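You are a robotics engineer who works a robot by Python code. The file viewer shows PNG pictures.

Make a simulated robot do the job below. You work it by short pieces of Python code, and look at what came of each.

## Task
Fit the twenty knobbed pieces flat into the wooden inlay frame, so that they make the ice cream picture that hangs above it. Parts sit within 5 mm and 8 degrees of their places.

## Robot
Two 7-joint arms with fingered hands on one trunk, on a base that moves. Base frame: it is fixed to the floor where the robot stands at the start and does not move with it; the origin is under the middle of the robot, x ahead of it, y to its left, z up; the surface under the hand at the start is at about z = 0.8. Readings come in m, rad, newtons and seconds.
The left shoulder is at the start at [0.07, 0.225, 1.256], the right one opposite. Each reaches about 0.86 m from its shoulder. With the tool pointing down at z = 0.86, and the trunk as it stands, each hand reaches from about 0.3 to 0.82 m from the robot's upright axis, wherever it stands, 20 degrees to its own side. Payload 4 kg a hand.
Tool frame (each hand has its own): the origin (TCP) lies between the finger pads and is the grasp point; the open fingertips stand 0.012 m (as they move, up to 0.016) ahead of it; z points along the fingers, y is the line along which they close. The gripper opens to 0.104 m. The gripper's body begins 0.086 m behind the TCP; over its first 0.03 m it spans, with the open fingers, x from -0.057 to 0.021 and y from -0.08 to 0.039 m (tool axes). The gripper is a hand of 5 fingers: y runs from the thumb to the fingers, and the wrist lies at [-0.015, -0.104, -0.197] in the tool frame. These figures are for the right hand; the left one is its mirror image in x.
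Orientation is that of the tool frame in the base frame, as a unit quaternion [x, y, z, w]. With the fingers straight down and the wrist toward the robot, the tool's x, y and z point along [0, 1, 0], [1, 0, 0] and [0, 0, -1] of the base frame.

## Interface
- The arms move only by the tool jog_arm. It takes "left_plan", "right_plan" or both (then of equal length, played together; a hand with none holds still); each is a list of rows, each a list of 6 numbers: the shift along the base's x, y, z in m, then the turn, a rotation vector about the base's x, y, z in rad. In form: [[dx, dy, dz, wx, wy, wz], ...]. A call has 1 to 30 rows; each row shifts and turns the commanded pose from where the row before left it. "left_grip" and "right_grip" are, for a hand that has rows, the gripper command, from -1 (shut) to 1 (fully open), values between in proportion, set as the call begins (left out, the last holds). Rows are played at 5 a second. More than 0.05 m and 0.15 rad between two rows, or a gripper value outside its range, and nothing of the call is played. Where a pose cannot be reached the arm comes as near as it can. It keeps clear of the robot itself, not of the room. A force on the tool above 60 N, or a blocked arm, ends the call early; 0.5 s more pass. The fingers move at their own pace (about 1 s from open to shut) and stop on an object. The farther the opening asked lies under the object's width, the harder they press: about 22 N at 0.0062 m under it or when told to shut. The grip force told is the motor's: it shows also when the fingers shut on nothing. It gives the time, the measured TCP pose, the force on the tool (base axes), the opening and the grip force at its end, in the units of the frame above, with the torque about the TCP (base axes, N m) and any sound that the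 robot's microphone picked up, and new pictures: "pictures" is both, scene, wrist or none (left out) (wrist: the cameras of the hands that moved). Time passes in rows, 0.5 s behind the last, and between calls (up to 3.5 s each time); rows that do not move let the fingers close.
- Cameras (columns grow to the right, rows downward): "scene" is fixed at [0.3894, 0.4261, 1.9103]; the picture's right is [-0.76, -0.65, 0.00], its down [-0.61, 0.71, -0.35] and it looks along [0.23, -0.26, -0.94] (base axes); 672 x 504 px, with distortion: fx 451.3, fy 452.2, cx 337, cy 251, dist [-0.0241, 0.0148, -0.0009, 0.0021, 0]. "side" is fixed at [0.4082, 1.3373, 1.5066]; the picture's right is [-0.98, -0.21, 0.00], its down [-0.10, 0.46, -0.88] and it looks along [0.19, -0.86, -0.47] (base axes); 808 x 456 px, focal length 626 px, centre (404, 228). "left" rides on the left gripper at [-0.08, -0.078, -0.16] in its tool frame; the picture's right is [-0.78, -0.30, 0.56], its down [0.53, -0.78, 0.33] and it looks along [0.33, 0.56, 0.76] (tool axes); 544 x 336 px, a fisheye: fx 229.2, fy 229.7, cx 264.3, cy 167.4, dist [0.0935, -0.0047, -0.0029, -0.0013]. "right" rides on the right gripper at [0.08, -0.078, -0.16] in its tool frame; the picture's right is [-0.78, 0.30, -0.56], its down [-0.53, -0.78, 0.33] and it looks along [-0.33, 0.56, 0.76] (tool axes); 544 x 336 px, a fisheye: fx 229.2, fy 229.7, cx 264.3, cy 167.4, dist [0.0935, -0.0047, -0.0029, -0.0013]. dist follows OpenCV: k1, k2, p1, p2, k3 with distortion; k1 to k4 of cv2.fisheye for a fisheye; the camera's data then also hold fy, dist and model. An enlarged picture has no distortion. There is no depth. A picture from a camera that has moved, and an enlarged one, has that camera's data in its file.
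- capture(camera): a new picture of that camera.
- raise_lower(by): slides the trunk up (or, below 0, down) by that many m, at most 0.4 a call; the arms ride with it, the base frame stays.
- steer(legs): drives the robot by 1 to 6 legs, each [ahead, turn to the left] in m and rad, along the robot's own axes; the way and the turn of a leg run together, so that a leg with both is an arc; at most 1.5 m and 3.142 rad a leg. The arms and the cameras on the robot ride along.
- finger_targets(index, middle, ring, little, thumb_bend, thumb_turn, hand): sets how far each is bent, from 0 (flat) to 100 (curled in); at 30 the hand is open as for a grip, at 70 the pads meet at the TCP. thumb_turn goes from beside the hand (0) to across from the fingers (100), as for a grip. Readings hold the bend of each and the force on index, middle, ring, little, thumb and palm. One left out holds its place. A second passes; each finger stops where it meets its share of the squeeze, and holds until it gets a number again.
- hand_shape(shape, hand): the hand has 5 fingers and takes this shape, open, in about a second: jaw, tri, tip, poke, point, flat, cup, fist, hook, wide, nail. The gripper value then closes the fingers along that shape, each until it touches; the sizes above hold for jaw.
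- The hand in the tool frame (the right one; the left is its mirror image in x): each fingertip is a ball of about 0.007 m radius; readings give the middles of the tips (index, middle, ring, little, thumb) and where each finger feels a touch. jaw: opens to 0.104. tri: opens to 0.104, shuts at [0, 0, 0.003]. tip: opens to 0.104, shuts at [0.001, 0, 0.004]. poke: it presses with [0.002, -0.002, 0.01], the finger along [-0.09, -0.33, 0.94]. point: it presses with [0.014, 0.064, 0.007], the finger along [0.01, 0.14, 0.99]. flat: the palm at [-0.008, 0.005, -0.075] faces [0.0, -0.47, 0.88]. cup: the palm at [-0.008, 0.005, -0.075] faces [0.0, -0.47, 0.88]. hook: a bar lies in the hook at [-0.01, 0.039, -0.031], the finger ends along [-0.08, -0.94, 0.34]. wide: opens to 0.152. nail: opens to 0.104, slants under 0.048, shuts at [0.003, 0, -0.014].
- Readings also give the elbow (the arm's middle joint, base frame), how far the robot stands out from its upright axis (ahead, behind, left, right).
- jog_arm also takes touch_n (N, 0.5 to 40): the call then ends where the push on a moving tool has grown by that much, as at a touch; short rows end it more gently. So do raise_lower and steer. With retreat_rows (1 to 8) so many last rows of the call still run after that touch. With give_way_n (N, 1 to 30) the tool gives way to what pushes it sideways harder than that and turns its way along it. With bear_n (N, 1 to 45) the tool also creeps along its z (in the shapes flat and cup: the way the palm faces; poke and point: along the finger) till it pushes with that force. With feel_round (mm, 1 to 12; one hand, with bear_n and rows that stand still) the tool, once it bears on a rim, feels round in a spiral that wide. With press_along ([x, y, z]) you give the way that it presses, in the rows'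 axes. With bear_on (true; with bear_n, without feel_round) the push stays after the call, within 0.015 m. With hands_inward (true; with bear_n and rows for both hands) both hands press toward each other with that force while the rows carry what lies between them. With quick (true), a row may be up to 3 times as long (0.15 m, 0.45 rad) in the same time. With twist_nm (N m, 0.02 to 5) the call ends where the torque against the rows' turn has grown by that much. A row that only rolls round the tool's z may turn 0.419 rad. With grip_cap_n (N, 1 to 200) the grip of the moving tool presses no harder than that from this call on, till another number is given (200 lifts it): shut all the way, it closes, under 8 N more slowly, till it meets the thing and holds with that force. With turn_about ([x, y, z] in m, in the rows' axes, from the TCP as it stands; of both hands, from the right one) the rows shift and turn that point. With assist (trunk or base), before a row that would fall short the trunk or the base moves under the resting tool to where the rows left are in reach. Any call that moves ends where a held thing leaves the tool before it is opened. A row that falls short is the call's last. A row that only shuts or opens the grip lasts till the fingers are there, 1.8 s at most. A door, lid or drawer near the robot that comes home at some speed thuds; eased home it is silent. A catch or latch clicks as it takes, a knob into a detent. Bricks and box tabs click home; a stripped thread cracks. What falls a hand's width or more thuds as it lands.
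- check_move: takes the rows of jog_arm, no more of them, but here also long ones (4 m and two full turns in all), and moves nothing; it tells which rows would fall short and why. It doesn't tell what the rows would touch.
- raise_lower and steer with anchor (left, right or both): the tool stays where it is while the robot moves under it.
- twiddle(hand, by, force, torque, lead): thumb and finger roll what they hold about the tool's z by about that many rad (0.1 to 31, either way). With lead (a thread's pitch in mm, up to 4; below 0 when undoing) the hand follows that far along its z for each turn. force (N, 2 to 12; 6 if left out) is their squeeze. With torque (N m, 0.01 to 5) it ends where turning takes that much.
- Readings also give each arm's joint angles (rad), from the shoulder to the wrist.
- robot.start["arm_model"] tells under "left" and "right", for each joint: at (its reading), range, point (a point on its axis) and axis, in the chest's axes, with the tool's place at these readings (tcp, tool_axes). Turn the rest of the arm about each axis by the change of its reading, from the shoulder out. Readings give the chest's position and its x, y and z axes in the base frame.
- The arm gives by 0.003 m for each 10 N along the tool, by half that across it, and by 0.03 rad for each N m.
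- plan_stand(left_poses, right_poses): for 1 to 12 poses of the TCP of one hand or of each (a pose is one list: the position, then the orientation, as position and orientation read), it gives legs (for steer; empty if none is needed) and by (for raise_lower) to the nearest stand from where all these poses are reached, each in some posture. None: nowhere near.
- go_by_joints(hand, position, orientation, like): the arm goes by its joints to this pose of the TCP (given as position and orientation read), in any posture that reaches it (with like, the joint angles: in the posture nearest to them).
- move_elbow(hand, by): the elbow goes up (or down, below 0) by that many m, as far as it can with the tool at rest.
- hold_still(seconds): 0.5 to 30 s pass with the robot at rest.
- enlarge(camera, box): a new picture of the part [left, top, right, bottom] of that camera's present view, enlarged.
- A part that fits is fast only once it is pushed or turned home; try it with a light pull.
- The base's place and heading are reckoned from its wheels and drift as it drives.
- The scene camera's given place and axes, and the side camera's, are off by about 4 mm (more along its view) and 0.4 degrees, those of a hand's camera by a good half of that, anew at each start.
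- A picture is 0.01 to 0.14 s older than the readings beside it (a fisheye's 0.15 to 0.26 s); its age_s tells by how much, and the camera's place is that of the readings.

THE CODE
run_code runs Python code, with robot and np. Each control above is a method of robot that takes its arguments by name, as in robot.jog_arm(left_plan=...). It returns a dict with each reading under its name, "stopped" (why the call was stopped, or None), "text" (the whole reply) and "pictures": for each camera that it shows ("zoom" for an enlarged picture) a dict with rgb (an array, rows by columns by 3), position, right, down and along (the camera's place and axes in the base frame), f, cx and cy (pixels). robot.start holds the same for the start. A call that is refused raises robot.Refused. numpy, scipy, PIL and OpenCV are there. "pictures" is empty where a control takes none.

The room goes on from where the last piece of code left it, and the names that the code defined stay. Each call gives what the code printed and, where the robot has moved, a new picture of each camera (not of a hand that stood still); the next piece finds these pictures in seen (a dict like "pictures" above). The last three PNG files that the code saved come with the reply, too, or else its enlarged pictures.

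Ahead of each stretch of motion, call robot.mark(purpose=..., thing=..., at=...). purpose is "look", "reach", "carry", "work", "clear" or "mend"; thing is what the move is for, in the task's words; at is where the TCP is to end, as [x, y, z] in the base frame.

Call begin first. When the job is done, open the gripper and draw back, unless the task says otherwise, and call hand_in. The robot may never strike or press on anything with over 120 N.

Request:
begin()

```text
The code runs in /workdir/runs/start0.
time: 0.0
left_position: [0.444, 0.302, 1.102]
left_orientation: [0.707, 0.707, -0.001, -0.001]
left_force: [-0.9, -0.4, -0.4]
left_wrist_torque: [-0.03, 0.01, 0.04]
left_gripper_width: 0.1039
left_grasp_force: 0.0
left_shape: jaw
left_bend: [30.0, 30.0, 30.0, 30.0, 30.0, 97.0]
left_finger forces: [0.1, 0.1, 0.0, 0.0, 0.1, 0.1]
left_fingertips: [[-0.0061, 0.0578, 0.0034], [0.0105, 0.0591, 0.0045], [0.0281, 0.0601, 0.0002], [0.0424, 0.0571, -0.0191], [0.0004, -0.0592, 0.0018]]
left_joint angles: [0.504, 0.761, 0.009, 2.339, 0.843, -1.984, 0.545]
left_elbow: [0.2052, 0.4532, 1.0579]
right_position: [0.5485, -0.178, 1.1271]
right_orientation: [0.707, 0.708, 0.001, -0.001]
right_force: [-0.6, 0.7, -0.4]
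right_wrist_torque: [-0.04, 0.02, -0.01]
right_gripper_width: 0.1036
right_grasp_force: 0.0
right_shape: jaw
right_bend: [30.0, 30.0, 30.0, 30.0, 30.0, 97.0]
right_finger forces: [0.1, 0.0, 0.1, 0.0, 0.0, 0.0]
right_fingertips: [[0.0066, 0.0582, 0.0027], [-0.011, 0.0594, 0.0043], [-0.0273, 0.059, 0.0], [-0.0423, 0.0569, -0.0194], [0.0004, -0.0585, 0.0019]]
right_joint angles: [0.925, 0.433, -0.454, 1.995, 0.562, -2.009, 0.632]
right_elbow: [0.3213, -0.357, 1.0907]
trunk travel left (down, up): [-0.752, 0.188]
robot x, y, heading: [-0.0003, 0.0046, -0.002]
stands out: [0.624, 0.27, 0.532, 0.429]
chest position: [-0.0002, -0.0002, 1.2559]
chest axes: [[1.0, 0.0, -0.0002], [0.0, 1.0, -0.0001], [0.0002, 0.0001, 1.0]]
at 0 s; pictures: scene, right, left, side
```

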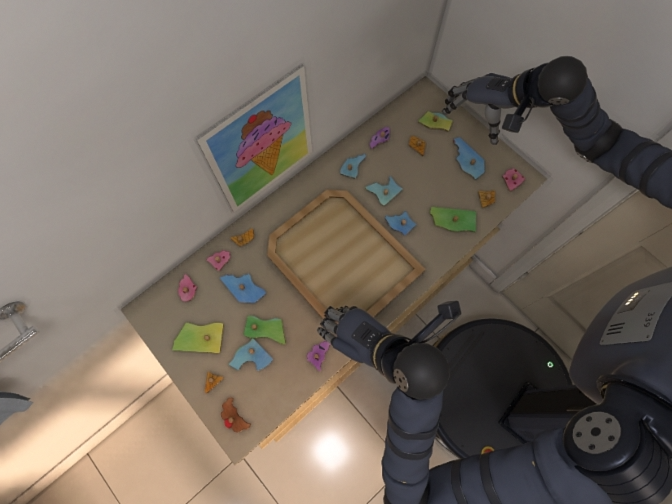

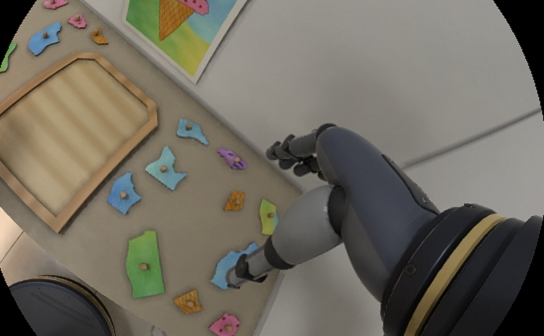

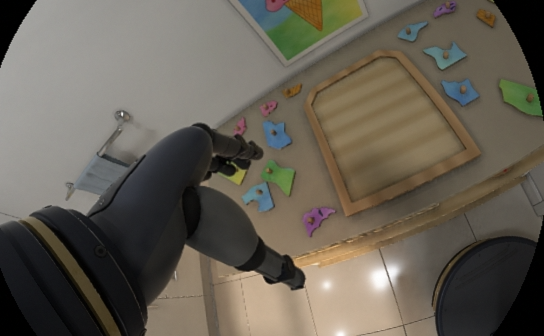

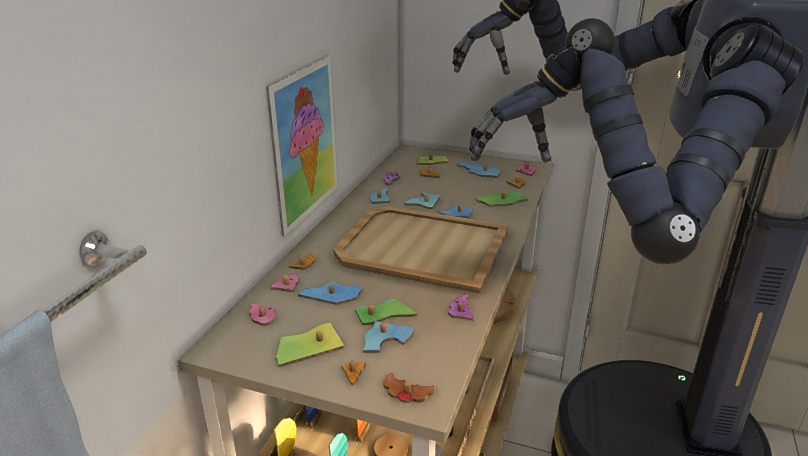

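```python
import numpy as np, cv2, os
from PIL import Image
print(robot.start.keys())
for k,v in robot.start['pictures'].items():
    print(k,{a:(b if a!='rgb' else b.shape) for a,b in v.items()})
print(robot.start['arm_model'])
r=robot.enlarge(camera='scene',box=[190,60,330,220])
print(r['text'])
z=r['pictures']['zoom']
print({a:(b if a!='rgb' else b.shape) for a,b in z.items()})
Image.fromarray(z['rgb']).save('poster.png')
print(os.getcwd(), os.listdir('.'))
```

```text
dict_keys(['stopped', 'text', 'time', 'left_position', 'left_orientation', 'left_force', 'left_wrist_torque', 'left_gripper_width', 'left_grasp_force', 'left_shape', 'left_bend', 'left_finger forces', 'left_fingertips', 'left_joint angles', 'left_elbow', 'right_position', 'right_orientation', 'right_force', 'right_wrist_torque', 'right_gripper_width', 'right_grasp_force', 'right_shape', 'right_bend', 'right_finger forces', 'right_fingertips', 'right_joint angles', 'right_elbow', 'trunk travel left (down, up)', 'robot x, y, heading', 'stands out', 'chest position', 'chest axes', 'pictures', 'arm_model'])
scene {'position': array([0.3894, 0.4261, 1.9103]), 'right': array([-0.7592, -0.6509,  0.    ]), 'down': array([-0.6103,  0.7119, -0.3475]), 'along': array([ 0.2262, -0.2639, -0.9377]), 'f': 451.3, 'cx': 337.0, 'cy': 251.0, 'fy': 452.2, 'dist': array([-0.0241,  0.0148, -0.0009,  0.0021,  0.    ]), 'model': 'radial', 'age_s': 0.032, 'rgb': (504, 672, 3)}
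right {'position': array([ 0.471 , -0.098 ,  1.2871]), 'right': array([ 0.2957, -0.7762,  0.5568]), 'down': array([-0.776 , -0.5351, -0.3339]), 'along': array([ 0.5571, -0.3334, -0.7605]), 'f': 229.2, 'cx': 264.3, 'cy': 167.4, 'fy': 229.7, 'dist': array([ 0.0935, -0.0047, -0.0029, -0.0013]), 'model': 'fisheye', 'age_s': 0.223, 'rgb': (336, 544, 3)}
left {'position': array([0.3655, 0.2186, 1.2623]), 'right': array([-0.2955, -0.7756, -0.5578]), 'down': array([-0.7766,  0.535 , -0.3324]), 'along': array([ 0.5563,  0.335 , -0.7605]), 'f': 229.2, 'cx': 264.3, 'cy': 167.4, 'fy': 229.7, 'dist': array([ 0.0935, -0.0047, -0.0029, -0.0013]), 'model': 'fisheye', 'age_s': 0.262, 'rgb': (336, 544, 3)}
side {'position': array([0.4082, 1.3373, 1.5066]), 'right': array([-0.9767, -0.2145,  0.    ]), 'down': array([-0.1015,  0.4622, -0.8809]), 'along': array([ 0.189 , -0.8604, -0.4732]), 'f': 626.4, 'cx': 404.0, 'cy': 228.0, 'age_s': 0.043, 'rgb': (456, 808, 3)}
{'left': {'at': [0.5044, 0.76131, 0.00908, 2.33961, 0.84369, -1.98409, 0.54524], 'range': [[-1.15192, 2.96706], [-0.40143, 2.56563], [-2.56563, 2.56563], [0.03491, 2.51327], [-2.86234, 2.86234], [-2.00713, 2.00713], [-3.00197, 3.00197]], 'point': [[0.0698, 0.1549, 0.0001], [0.0698, 0.2249, 0.0001], [0.1044, 0.2932, -0.0626], [0.2027, 0.4527, -0.1992], [0.2579, 0.4156, -0.123], [0.3388, 0.3155, 0.044], [0.3719, 0.3155, 0.0001]], 'axis': [[0.0, -1.0, -0.0001], [0.8753, 0.0, 0.4835], [-0.35, -0.69, 0.6336], [0.3415, -0.7238, -0.5995], [-0.3837, 0.475, -0.792], [-0.4141, -0.855, -0.3122], [-0.6019, -0.0001, 0.7986]], 'slides': [False, False, False, False, False, False, False], 'tcp': [0.4433, 0.3005, -0.1533], 'tool_axes': [[-0.0001, 1.0, 0.0001], [1.0, 0.0001, 0.0001], [0.0001, 0.0001, -1.0]]}, 'right': {'at': [0.92468, 0.43302, -0.45309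, 1.99474, 0.56269, -2.00835, 0.63163], 'range': [[-1.15192, 2.96706], [-0.40143, 2.56563], [-2.56563, 2.56563], [0.03491, 2.51327], [-2.86234, 2.86234], [-2.00713, 2.00713], [-3.00197, 3.00197]], 'point': [[0.0698, -0.1551, 0.0001], [0.0698, -0.2251, 0.0001], [0.1415, -0.2666, -0.054], [0.3227, -0.3556, -0.1681], [0.3742, -0.307, -0.0958], [0.4435, -0.1942, 0.0683], [0.4766, -0.1942, 0.0243]], 'axis': [[0.0, -1.0, -0.0001], [-0.6019, 0.0001, -0.7985], [0.7248, -0.4196, -0.5464], [-0.0378, -0.8161, 0.5766], [0.3288, 0.5347, 0.7784], [0.4714, -0.8072, 0.3554], [0.6019, -0.0001, -0.7986]], 'slides': [False, False, False, False, False, False, False], 'tcp': [0.548, -0.1793, -0.129], 'tool_axes': [[0.0002, 1.0, 0.0], [1.0, -0.0002, 0.0001], [0.0001, 0.0, -1.0]]}}
3.15 times; it has an f, cx and cy of its own
{'position': array([0.3894, 0.4261, 1.9103]), 'right': array([-0.7592, -0.6509,  0.    ]), 'down': array([-0.6103,  0.7119, -0.3475]), 'along': array([ 0.2262, -0.2639, -0.9377]), 'f': 1419.4, 'cx': 580.0, 'cy': 602.9, 'age_s': 0.032, 'rgb': (506, 672, 3)}
/workdir/runs/start0 ['now.json', '.link', '.new', '.mark', '.shown', 'printed.txt', 'poster.png', 'pics']
at 0 s; pictures: poster.png
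```

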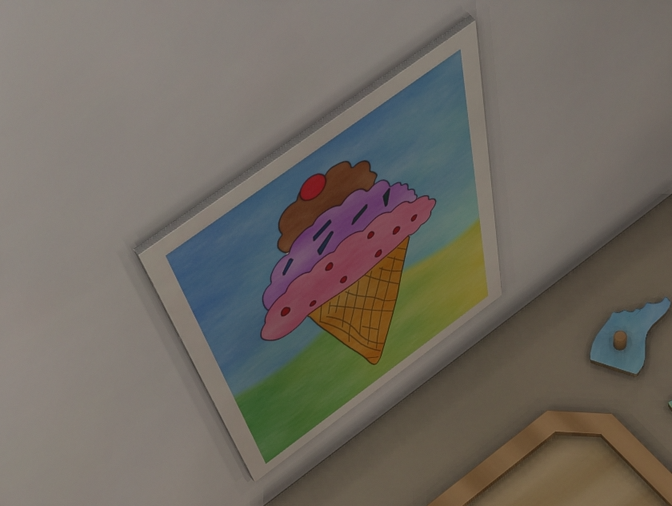

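```python
import pickle
def tile(cam,x0,y0,x1,y1,w,h,sx,sy):
    out=[]
    for y in range(y0,y1,sy):
        for x in range(x0,x1,sx):
            out.append([x,y,x+w,y+h])
    return out
def proj(c,P):
    P=np.asarray(P,float)
    d=P-c['position']
    x=d@c['right'];y=d@c['down'];z=d@c['along']
    fy=c.get('fy',c['f'])
    a=x/z;b=y/z
    m=c.get('model')
    if m=='radial':
        k1,k2,p1,p2,k3=c['dist'];r2=a*a+b*b
        g=1+k1*r2+k2*r2**2+k3*r2**3
        a,b=a*g+2*p1*a*b+p2*(r2+2*a*a), b*g+p1*(r2+2*b*b)+2*p2*a*b
    elif m=='fisheye':
        r=np.hypot(x,y);th=np.arctan2(r,z);k=c['dist']
        td=th*(1+k[0]*th**2+k[1]*th**4+k[2]*th**6+k[3]*th**8)
        a=x/np.maximum(r,1e-9)*td;b=y/np.maximum(r,1e-9)*td
    return np.stack([c['f']*a+c['cx'],fy*b+c['cy']],-1)
def ray(c,uv):
    uv=np.asarray(uv,float).reshape(-1,2)
    fy=c.get('fy',c['f'])
    K=np.array([[c['f'],0,c['cx']],[0,fy,c['cy']],[0,0,1]])
    m=c.get('model')
    if m=='radial': n=cv2.undistortPoints(uv.reshape(-1,1,2),K,np.array(c['dist'])).reshape(-1,2)
    elif m=='fisheye': n=cv2.fisheye.undistortPoints(uv.reshape(-1,1,2),K,np.array(c['dist'])).reshape(-1,2)
    else: n=(uv-[c['cx'],c['cy']])/[c['f'],fy]
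    d=n[:,:1]*c['right']+n[:,1:]*c['down']+c['along']
    return d/np.linalg.norm(d,axis=1,keepdims=True)
def onz(c,uv,z):
    d=ray(c,uv);t=(z-c['position'][2])/d[:,2]
    return c['position']+d*t[:,None]
def tri(cs,uvs):
    A=np.zeros((3,3));b=np.zeros(3);L=[]
    for c,uv in zip(cs,uvs):
        d=ray(c,uv)[0];M=np.eye(3)-np.outer(d,d);A+=M;b+=M@c['position'];L.append((M,c['position']))
    P=np.linalg.solve(A,b)
    return P,[np.linalg.norm(M@(P-p)) for M,p in L]
S0=robot.start['pictures']
sc=S0['scene'];sd=S0['side']
for a,b in [((122,308),(180,362)),((233,463),(441,434)),((547,178),(551,164)),((427,74),(401,146))]:
    print(tri([sc,sd],[a,b]))
# table tiles
poly=np.array([[122,308],[233,463],[547,178],[427,74]],np.int32)
mask=np.zeros((504,672),np.uint8);cv2.fillPoly(mask,[poly],1)
T0=[]
import time
t=time.time()
for b in tile('scene',120,70,550,460,112,84,96,70):
    if b[2]>672 or b[3]>504: continue
    if mask[b[1]:b[3],b[0]:b[2]].mean()<0.05: continue
    T0.append(robot.enlarge(camera='scene',box=b)['pictures']['zoom'])
print(len(T0),time.time()-t,T0[0]['f'],T0[0]['rgb'].shape)
```

```text
(array([0.97724399, 0.58579814, 0.78117685]), [np.float64(0.0021906095492027337), np.float64(0.0021906095492027233)])
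(array([0.50361307, 0.65479506, 0.78473828]), [np.float64(0.002730185220301262), np.float64(0.002730185220301302)])
(array([ 0.35289667, -0.43523842,  0.79756082]), [np.float64(9.693948105031861e-05), np.float64(9.693948105023184e-05)])
(array([ 0.82796808, -0.51848988,  0.78515886]), [np.float64(0.0022872195186250076), np.float64(0.0022872195186249525)])
18 23.51931118965149 2700.6 (506, 672, 3)
at 0 s; pictures: 018_zoom.png, 019_zoom.png, 020_zoom.png
```

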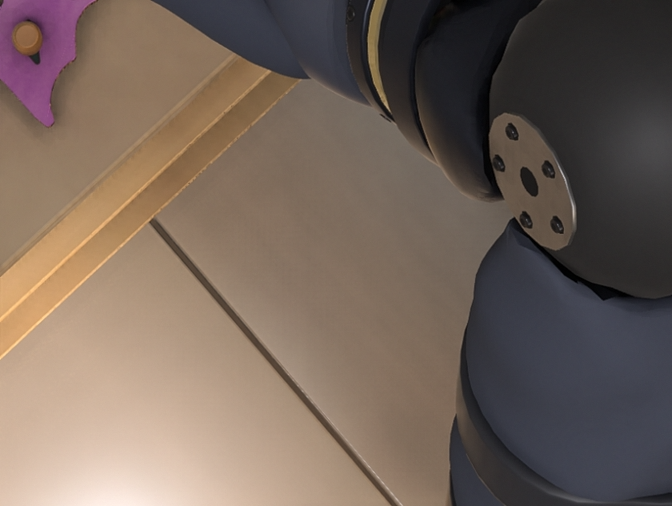

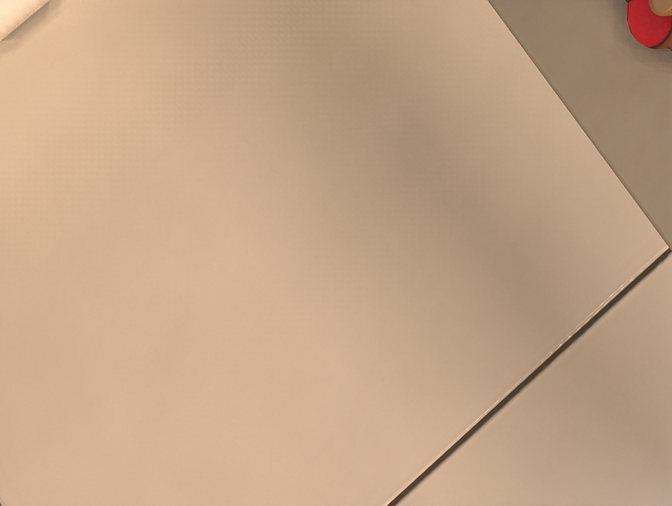

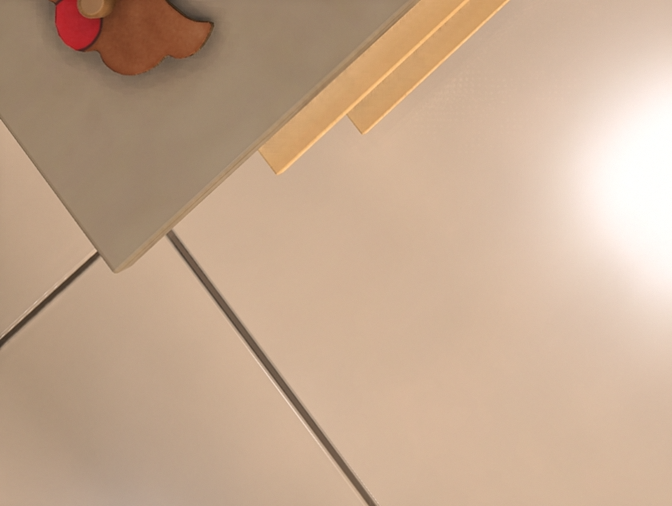

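```python
def ortho(tiles,x0,x1,y0,y1,z,res,gain=None):
    H=int(round((x1-x0)/res));W=int(round((y1-y0)/res))
    X=x1-(np.arange(H)+.5)*res;Y=y1-(np.arange(W)+.5)*res
    P=np.stack(np.broadcast_arrays(X[:,None],Y[None,:],z),-1).astype(float)
    out=np.zeros((H,W,3),np.uint8);best=np.full((H,W),-1e9)
    for c in tiles:
        uv=proj(c,P).astype(np.float32);h,w=c['rgb'].shape[:2]
        sc_=np.minimum(np.minimum(uv[...,0],w-1-uv[...,0]),np.minimum(uv[...,1],h-1-uv[...,1]))
        ok=(sc_>0)&(sc_>best)&(((P-c['position'])@c['along'])>0)
        im=cv2.remap(c['rgb'],uv[...,0],uv[...,1],cv2.INTER_CUBIC)
        out[ok]=im[ok];best[ok]=sc_[ok]
    return out
O=ortho(T0,0.33,1.0,-0.54,0.68,0.79,0.0005)
print(O.shape)
def sv(a,n,g=1.0):
    Image.fromarray(np.clip(a.astype(float)*g,0,255).astype(np.uint8)).save(n)
sv(O[:,:1100],'L.png',1.4);sv(O[:,1350:],'R.png',1.6);sv(cv2.resize(O,None,fx=.6,fy=.6,interpolation=cv2.INTER_AREA),'all.png',1.5)
```

```text
(1340, 2440, 3)
at 0 s; pictures: L.png, R.png, all.png
```

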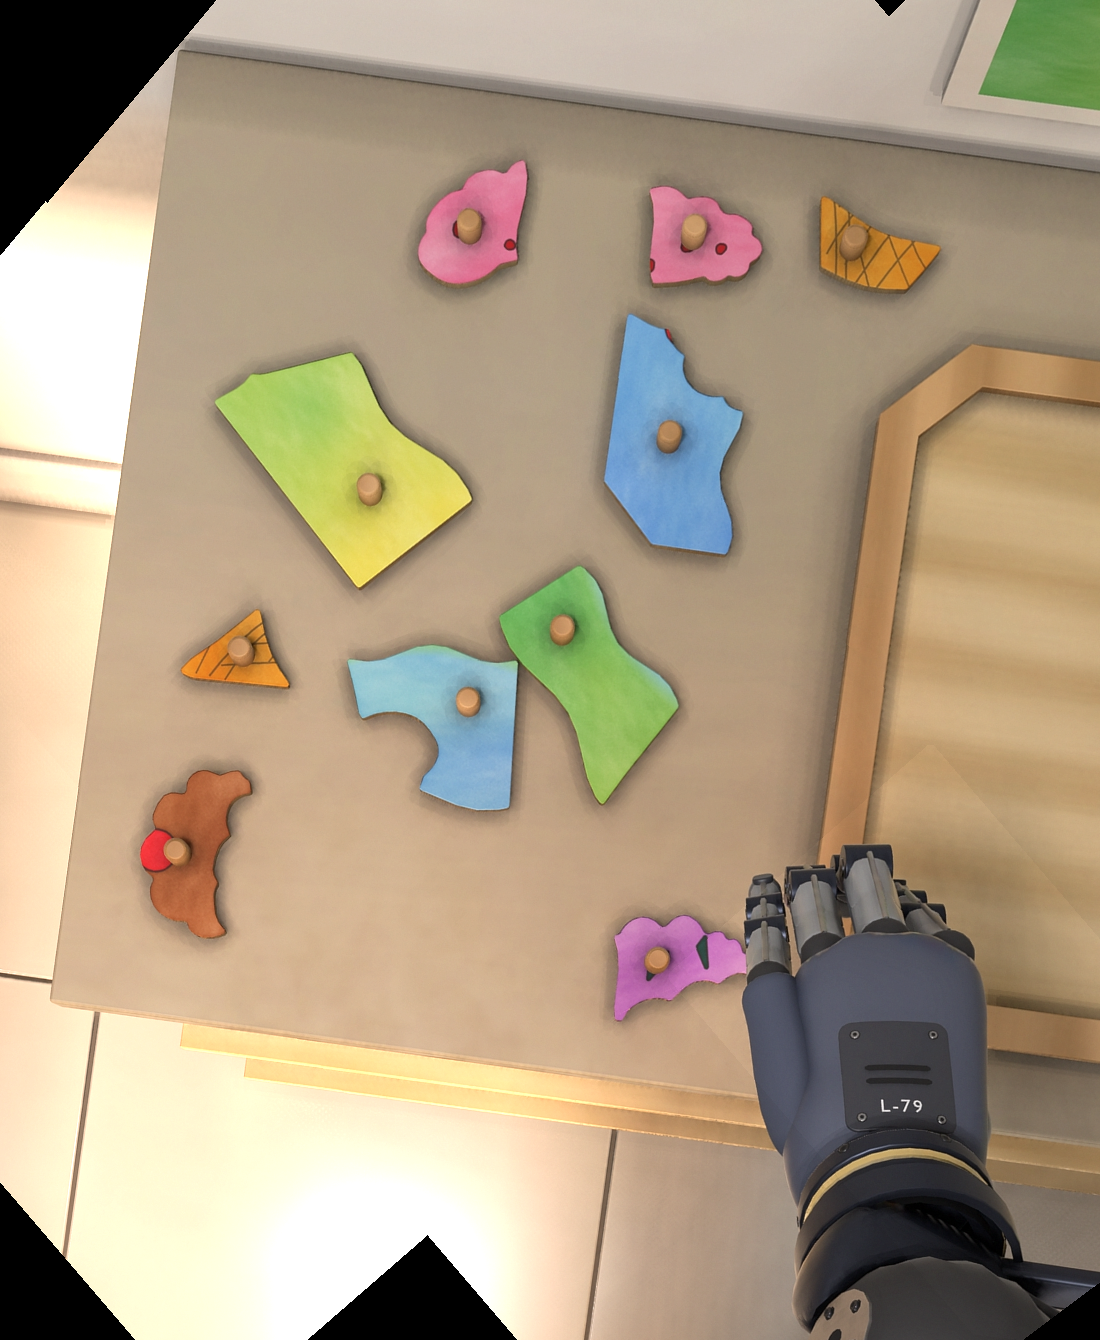

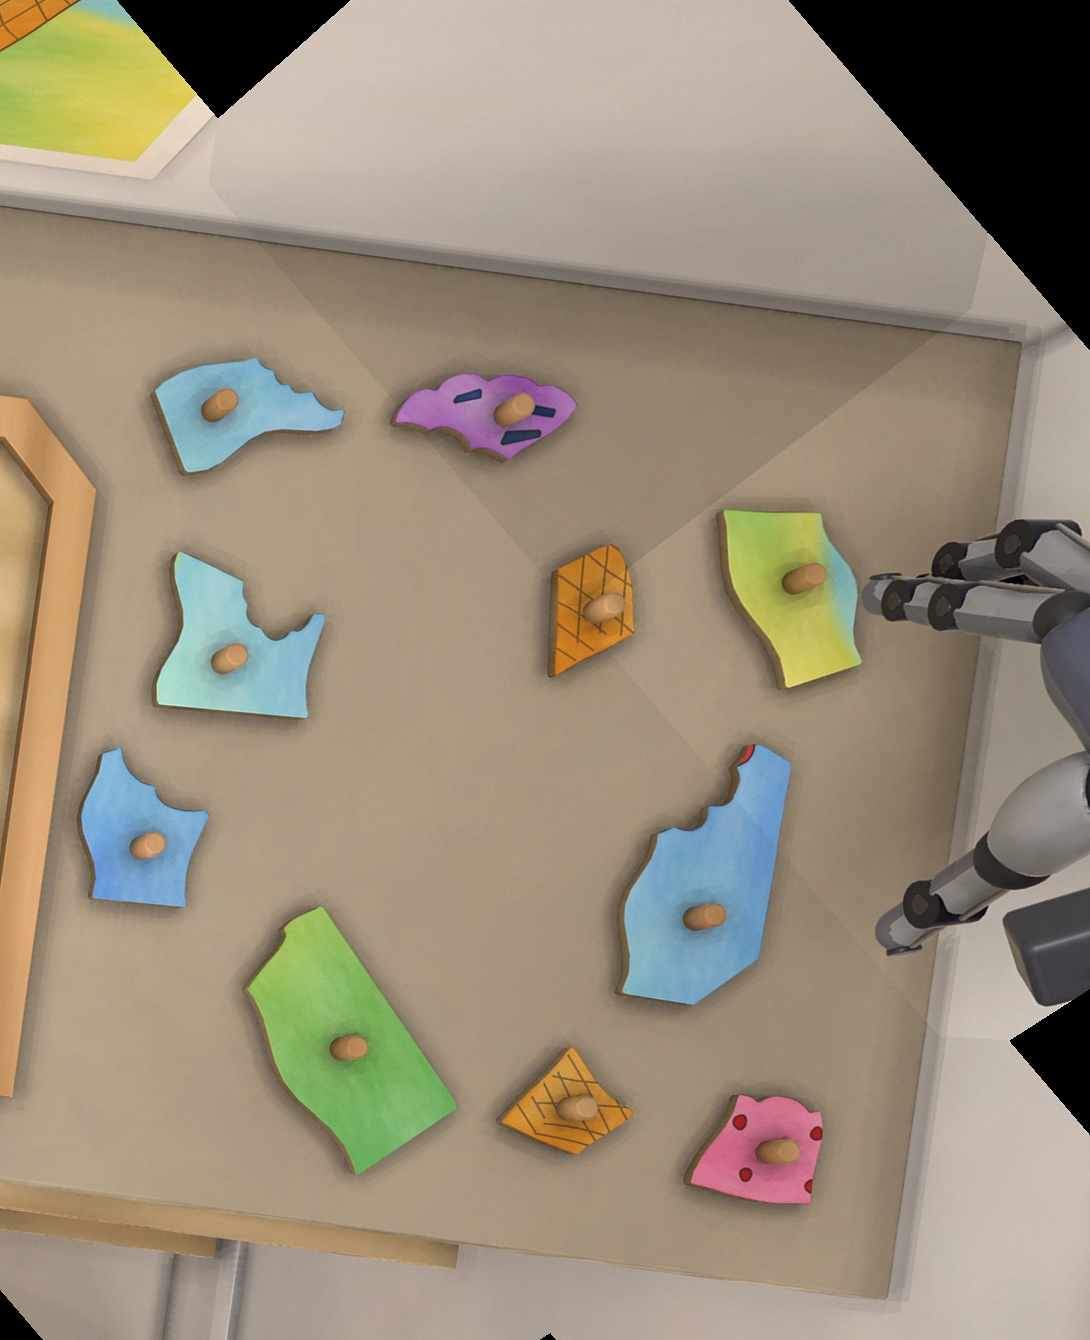

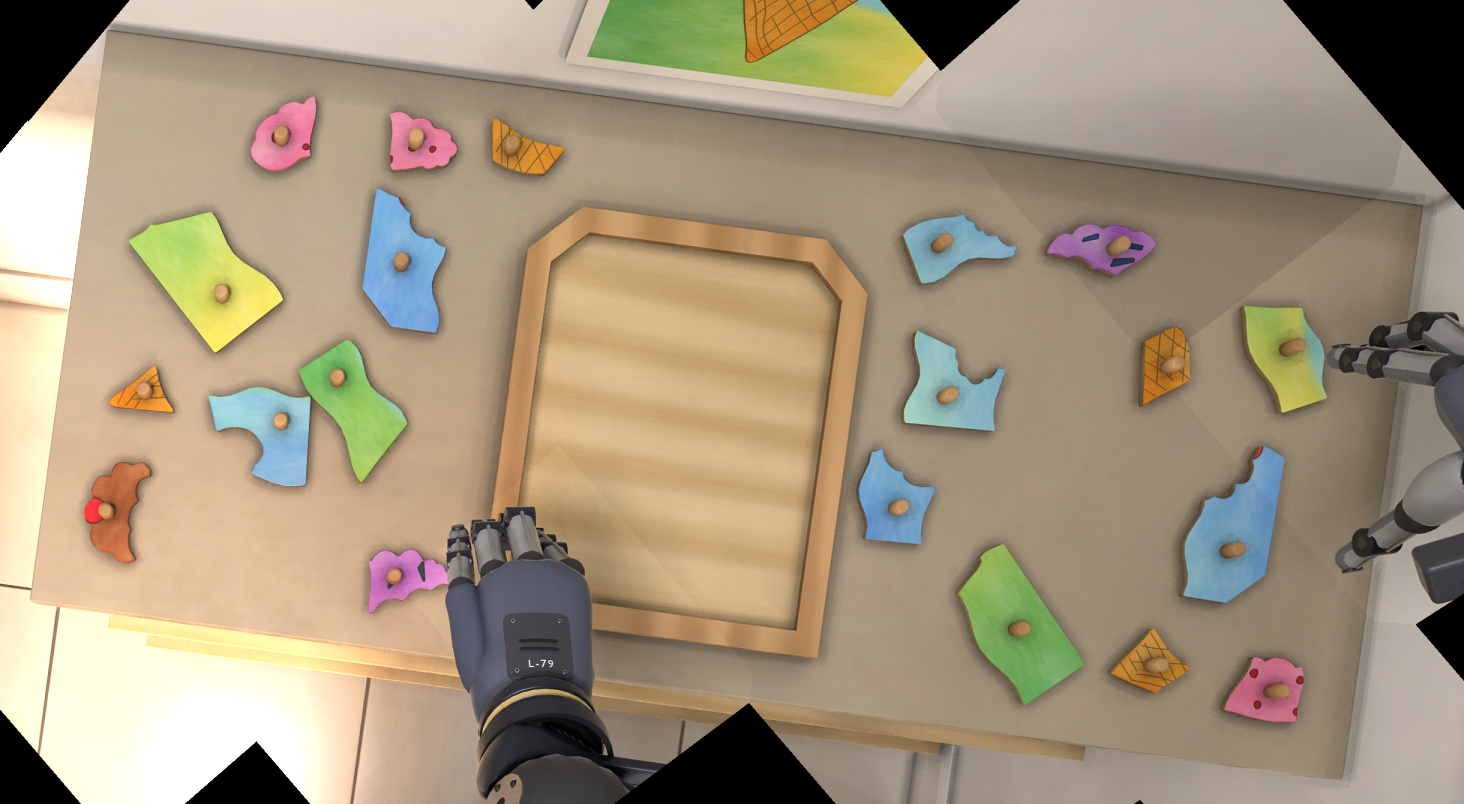

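```python
TP=[robot.enlarge(camera='scene',box=b)['pictures']['zoom'] for b in ([195,60,307,144],[230,60,342,144],[190,130,302,214],[230,125,342,209])]
TS=[]
for b in [[x,y,x+135,y+76] for x,y in [(230,240),(230,300),(330,270),(320,335),(370,270),(325,195),(410,195),(410,245),(360,145),(430,140),(330,225)]]:
    TS.append(robot.enlarge(camera='side',box=b)['pictures']['zoom'])
print(TS[0]['f'],TS[0]['rgb'].shape)
# poster corners (inner picture) from zoom z
pc=np.array([[166,256],[461,50],[488,296],[265,463]],float)
zs=robot.enlarge(camera='side',box=[200,45,420,245])['pictures']['zoom']
sv(zs['rgb'],'ps.png',1.3)
OS=ortho(TS,0.33,1.0,-0.54,0.68,0.79,0.0005)
sv(cv2.resize(OS,None,fx=.6,fy=.6,interpolation=cv2.INTER_AREA),'allS.png',1.3)
```

```text
3749.3 (456, 808, 3)
at 0 s; pictures: ps.png, allS.png
```

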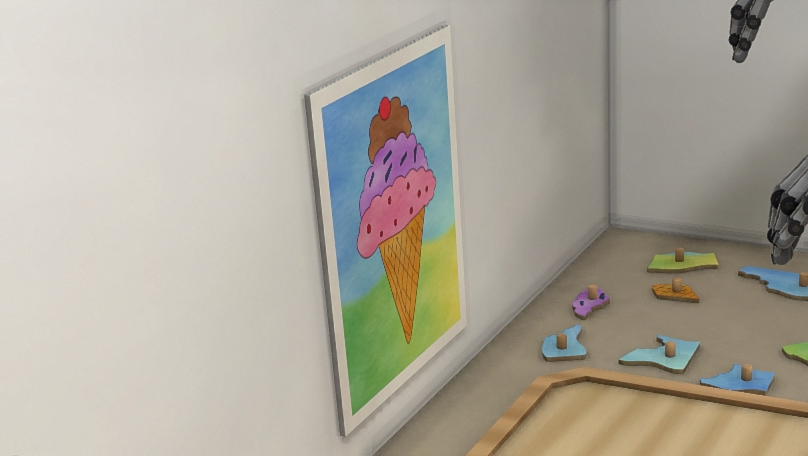

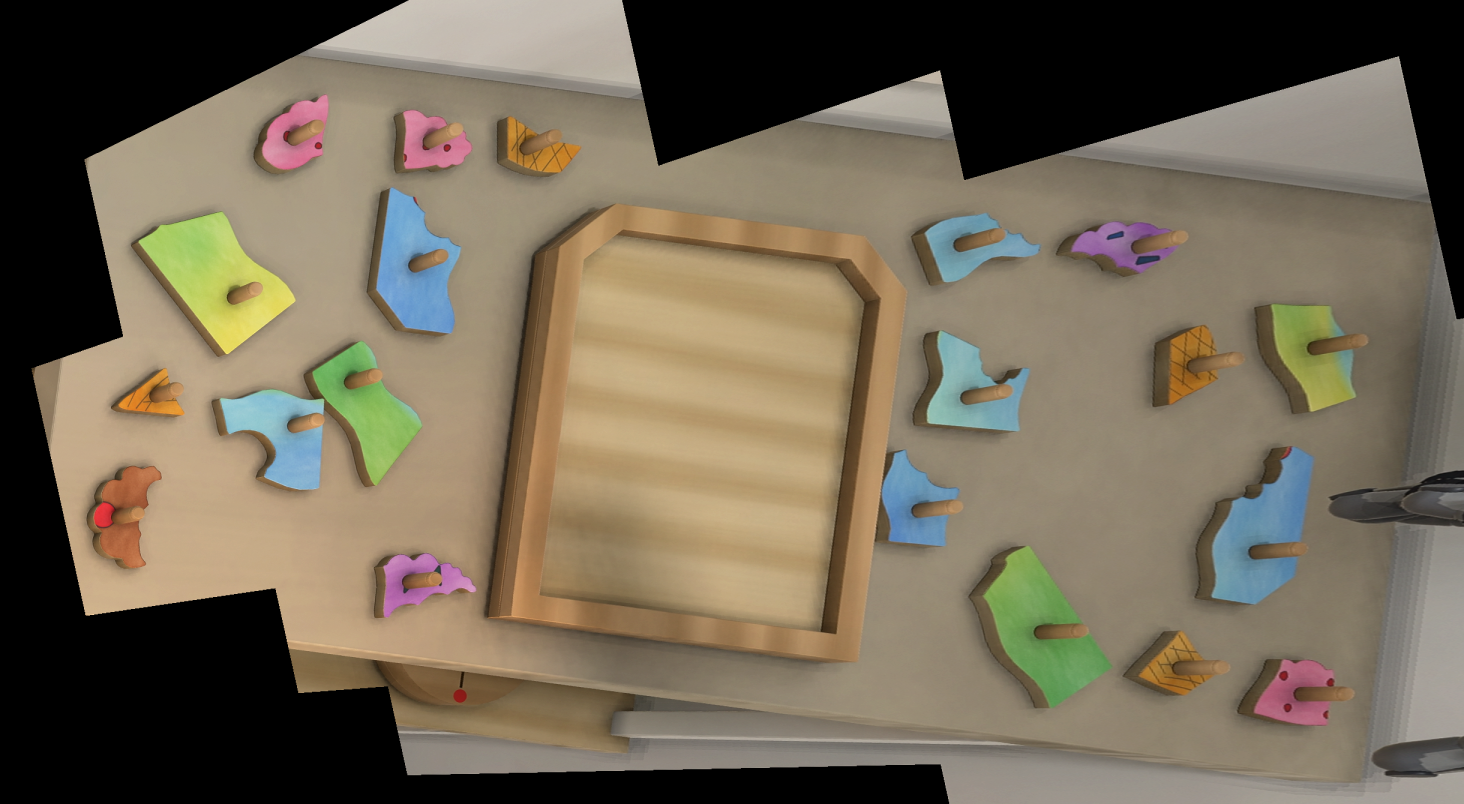

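```python
ps=np.array([[322,107],[444,43],[460,319],[352,415]],float)
PC=[]
for a,b in zip(pc,ps):
    P,e=tri([z,zs],[a,b]);PC.append(P);print(P,e)
PC=np.array(PC)
print(np.linalg.norm(PC[1]-PC[0]),np.linalg.norm(PC[2]-PC[1]))
W,H=720,960
def posterimg(tiles,cam0,pts):
    rays=ray(cam0,pts)
    # homography in normalized coords of camera
    n=np.stack([rays@cam0['right'],rays@cam0['down']],1)/(rays@cam0['along'])[:,None]
    Hm=cv2.getPerspectiveTransform(np.float32([[0,0],[W,0],[W,H],[0,H]]),np.float32(n))
    g=np.stack(np.meshgrid(np.arange(W)+.5,np.arange(H)+.5),-1).astype(np.float64)
    nn=cv2.perspectiveTransform(g,Hm)
    out=np.zeros((H,W,3),np.uint8);best=np.full((H,W),-1e9)
    for c in tiles:
        uv=(nn*c['f']+[c['cx'],c['cy']]).astype(np.float32);h,w=c['rgb'].shape[:2]
        s=np.minimum(np.minimum(uv[...,0],w-1-uv[...,0]),np.minimum(uv[...,1],h-1-uv[...,1]))
        ok=(s>0)&(s>best);im=cv2.remap(c['rgb'],uv[...,0],uv[...,1],cv2.INTER_CUBIC);out[ok]=im[ok];best[ok]=s[ok]
    return out
PI=posterimg(TP,z,pc)
sv(PI,'posterR.png',1.8)
```

```text
[0.91708062 0.20750436 1.15846929] [np.float64(0.0012830220545511448), np.float64(0.0012830220545509972)]
[ 0.88557118 -0.02975262  1.15898432] [np.float64(0.0018298796108316398), np.float64(0.001829879610831519)]
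[ 0.8880714  -0.03338926  0.8552001 ] [np.float64(0.0003438274092855052), np.float64(0.00034382740928536114)]
[0.92027259 0.20478485 0.855817  ] [np.float64(2.54742359599752e-06), np.float64(2.547423596171444e-06)]
0.23934072359655947 0.30381627497696384
at 0 s; pictures: posterR.png
```

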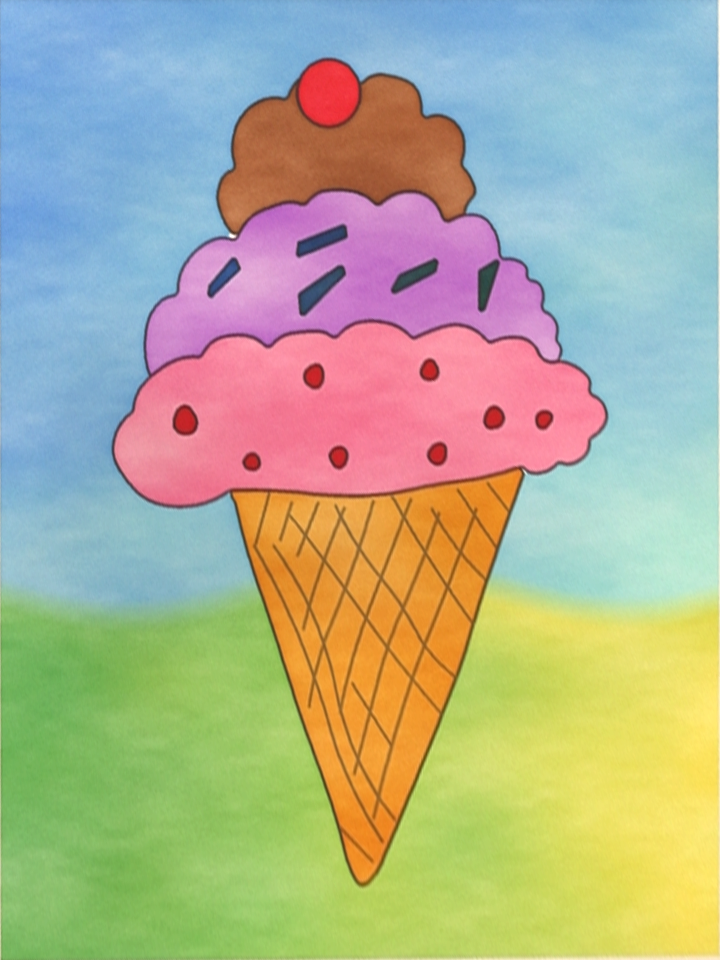

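```python
px=[(468,228),(692,235),(853,243),(668,437),(370,490),(562,630),(468,702),(240,651),(176,852),(657,961)]+[(a+1350,b) for a,b in [(218,406),(512,411),(228,659),(602,609),(802,579),(146,846),(703,917),(347,1048),(577,1109),(776,1152)]]
cpx=[(475,225),(700,238),(875,245),(672,437),(345,470),(590,685),(440,725),(238,652),(195,855),(680,965)]+[(a+1350,b) for a,b in [(245,415),(485,415),(238,635),(592,609),(790,599),(142,830),(703,875),(350,1040),(567,1100),(756,1150)]]
K0=np.array([[1.0-r*.0005,0.68-c*.0005] for c,r in px]);C0=np.array([[1.0-r*.0005,0.68-c*.0005] for c,r in cpx])
SZ={'scene':(672,504),'side':(808,456),'left':(544,336),'right':(544,336)}
def zoom_at(cam,c,P,mag=6):
    u,v=proj(c,np.array(P,float));w,h=SZ[cam];bw,bh=w/mag,h/mag
    if not(0<u<w and 0<v<h): return None
    x0=int(round(np.clip(u-bw/2,0,w-bw-1)));y0=int(round(np.clip(v-bh/2,0,h-bh-1)))
    zc=robot.enlarge(camera=cam,box=[x0,y0,x0+int(np.ceil(bw)),y0+int(np.ceil(bh))])['pictures']['zoom']
    zc['cam']=cam
    return zc
Z0={}
t=time.time()
for cam in ['scene','side','left','right']:
    for i in range(20):
        Z0[cam,i]=zoom_at(cam,S0[cam],[*C0[i],0.795],6 if cam in('scene','side') else 4)
print(time.time()-t)
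def pimg(c,ctr,zt,half=0.08,res=0.0004): return ortho([c],ctr[0]-half,ctr[0]+half,ctr[1]-half,ctr[1]+half,zt,res)
def sheet(ims,n):
    h,w=ims[0].shape[:2];R=(len(ims)+n-1)//n;o=np.zeros((R*h,n*w,3),np.uint8)
    for k,im in enumerate(ims): o[k//n*h:k//n*h+h,k%n*w:k%n*w+w]=im
    return o
for cam in ['left','right','scene']:
    ims=[pimg(Z0[cam,i],C0[i],0.797,res=0.0005) if Z0[cam,i] is not None else np.zeros((320,320,3),np.uint8) for i in range(20)]
    sv(sheet(ims,5),'sh_%s.png'%cam,1.4)
print({a:(b if a!='rgb' else b.shape) for a,b in Z0['left',3].items()})
pickle.dump((Z0,T0,TS,TP,S0),open('start.pkl','wb'))
```

```text
81.22409081459045
{'position': array([0.3655, 0.2186, 1.2623]), 'right': array([-0.2955, -0.7756, -0.5578]), 'down': array([-0.7766,  0.535 , -0.3324]), 'along': array([ 0.5563,  0.335 , -0.7605]), 'f': 867.9, 'cx': 210.6, 'cy': 418.4, 'age_s': 0.262, 'rgb': (544, 544, 3), 'cam': 'left'}
at 0 s; pictures: sh_left.png, sh_right.png, sh_scene.png
```

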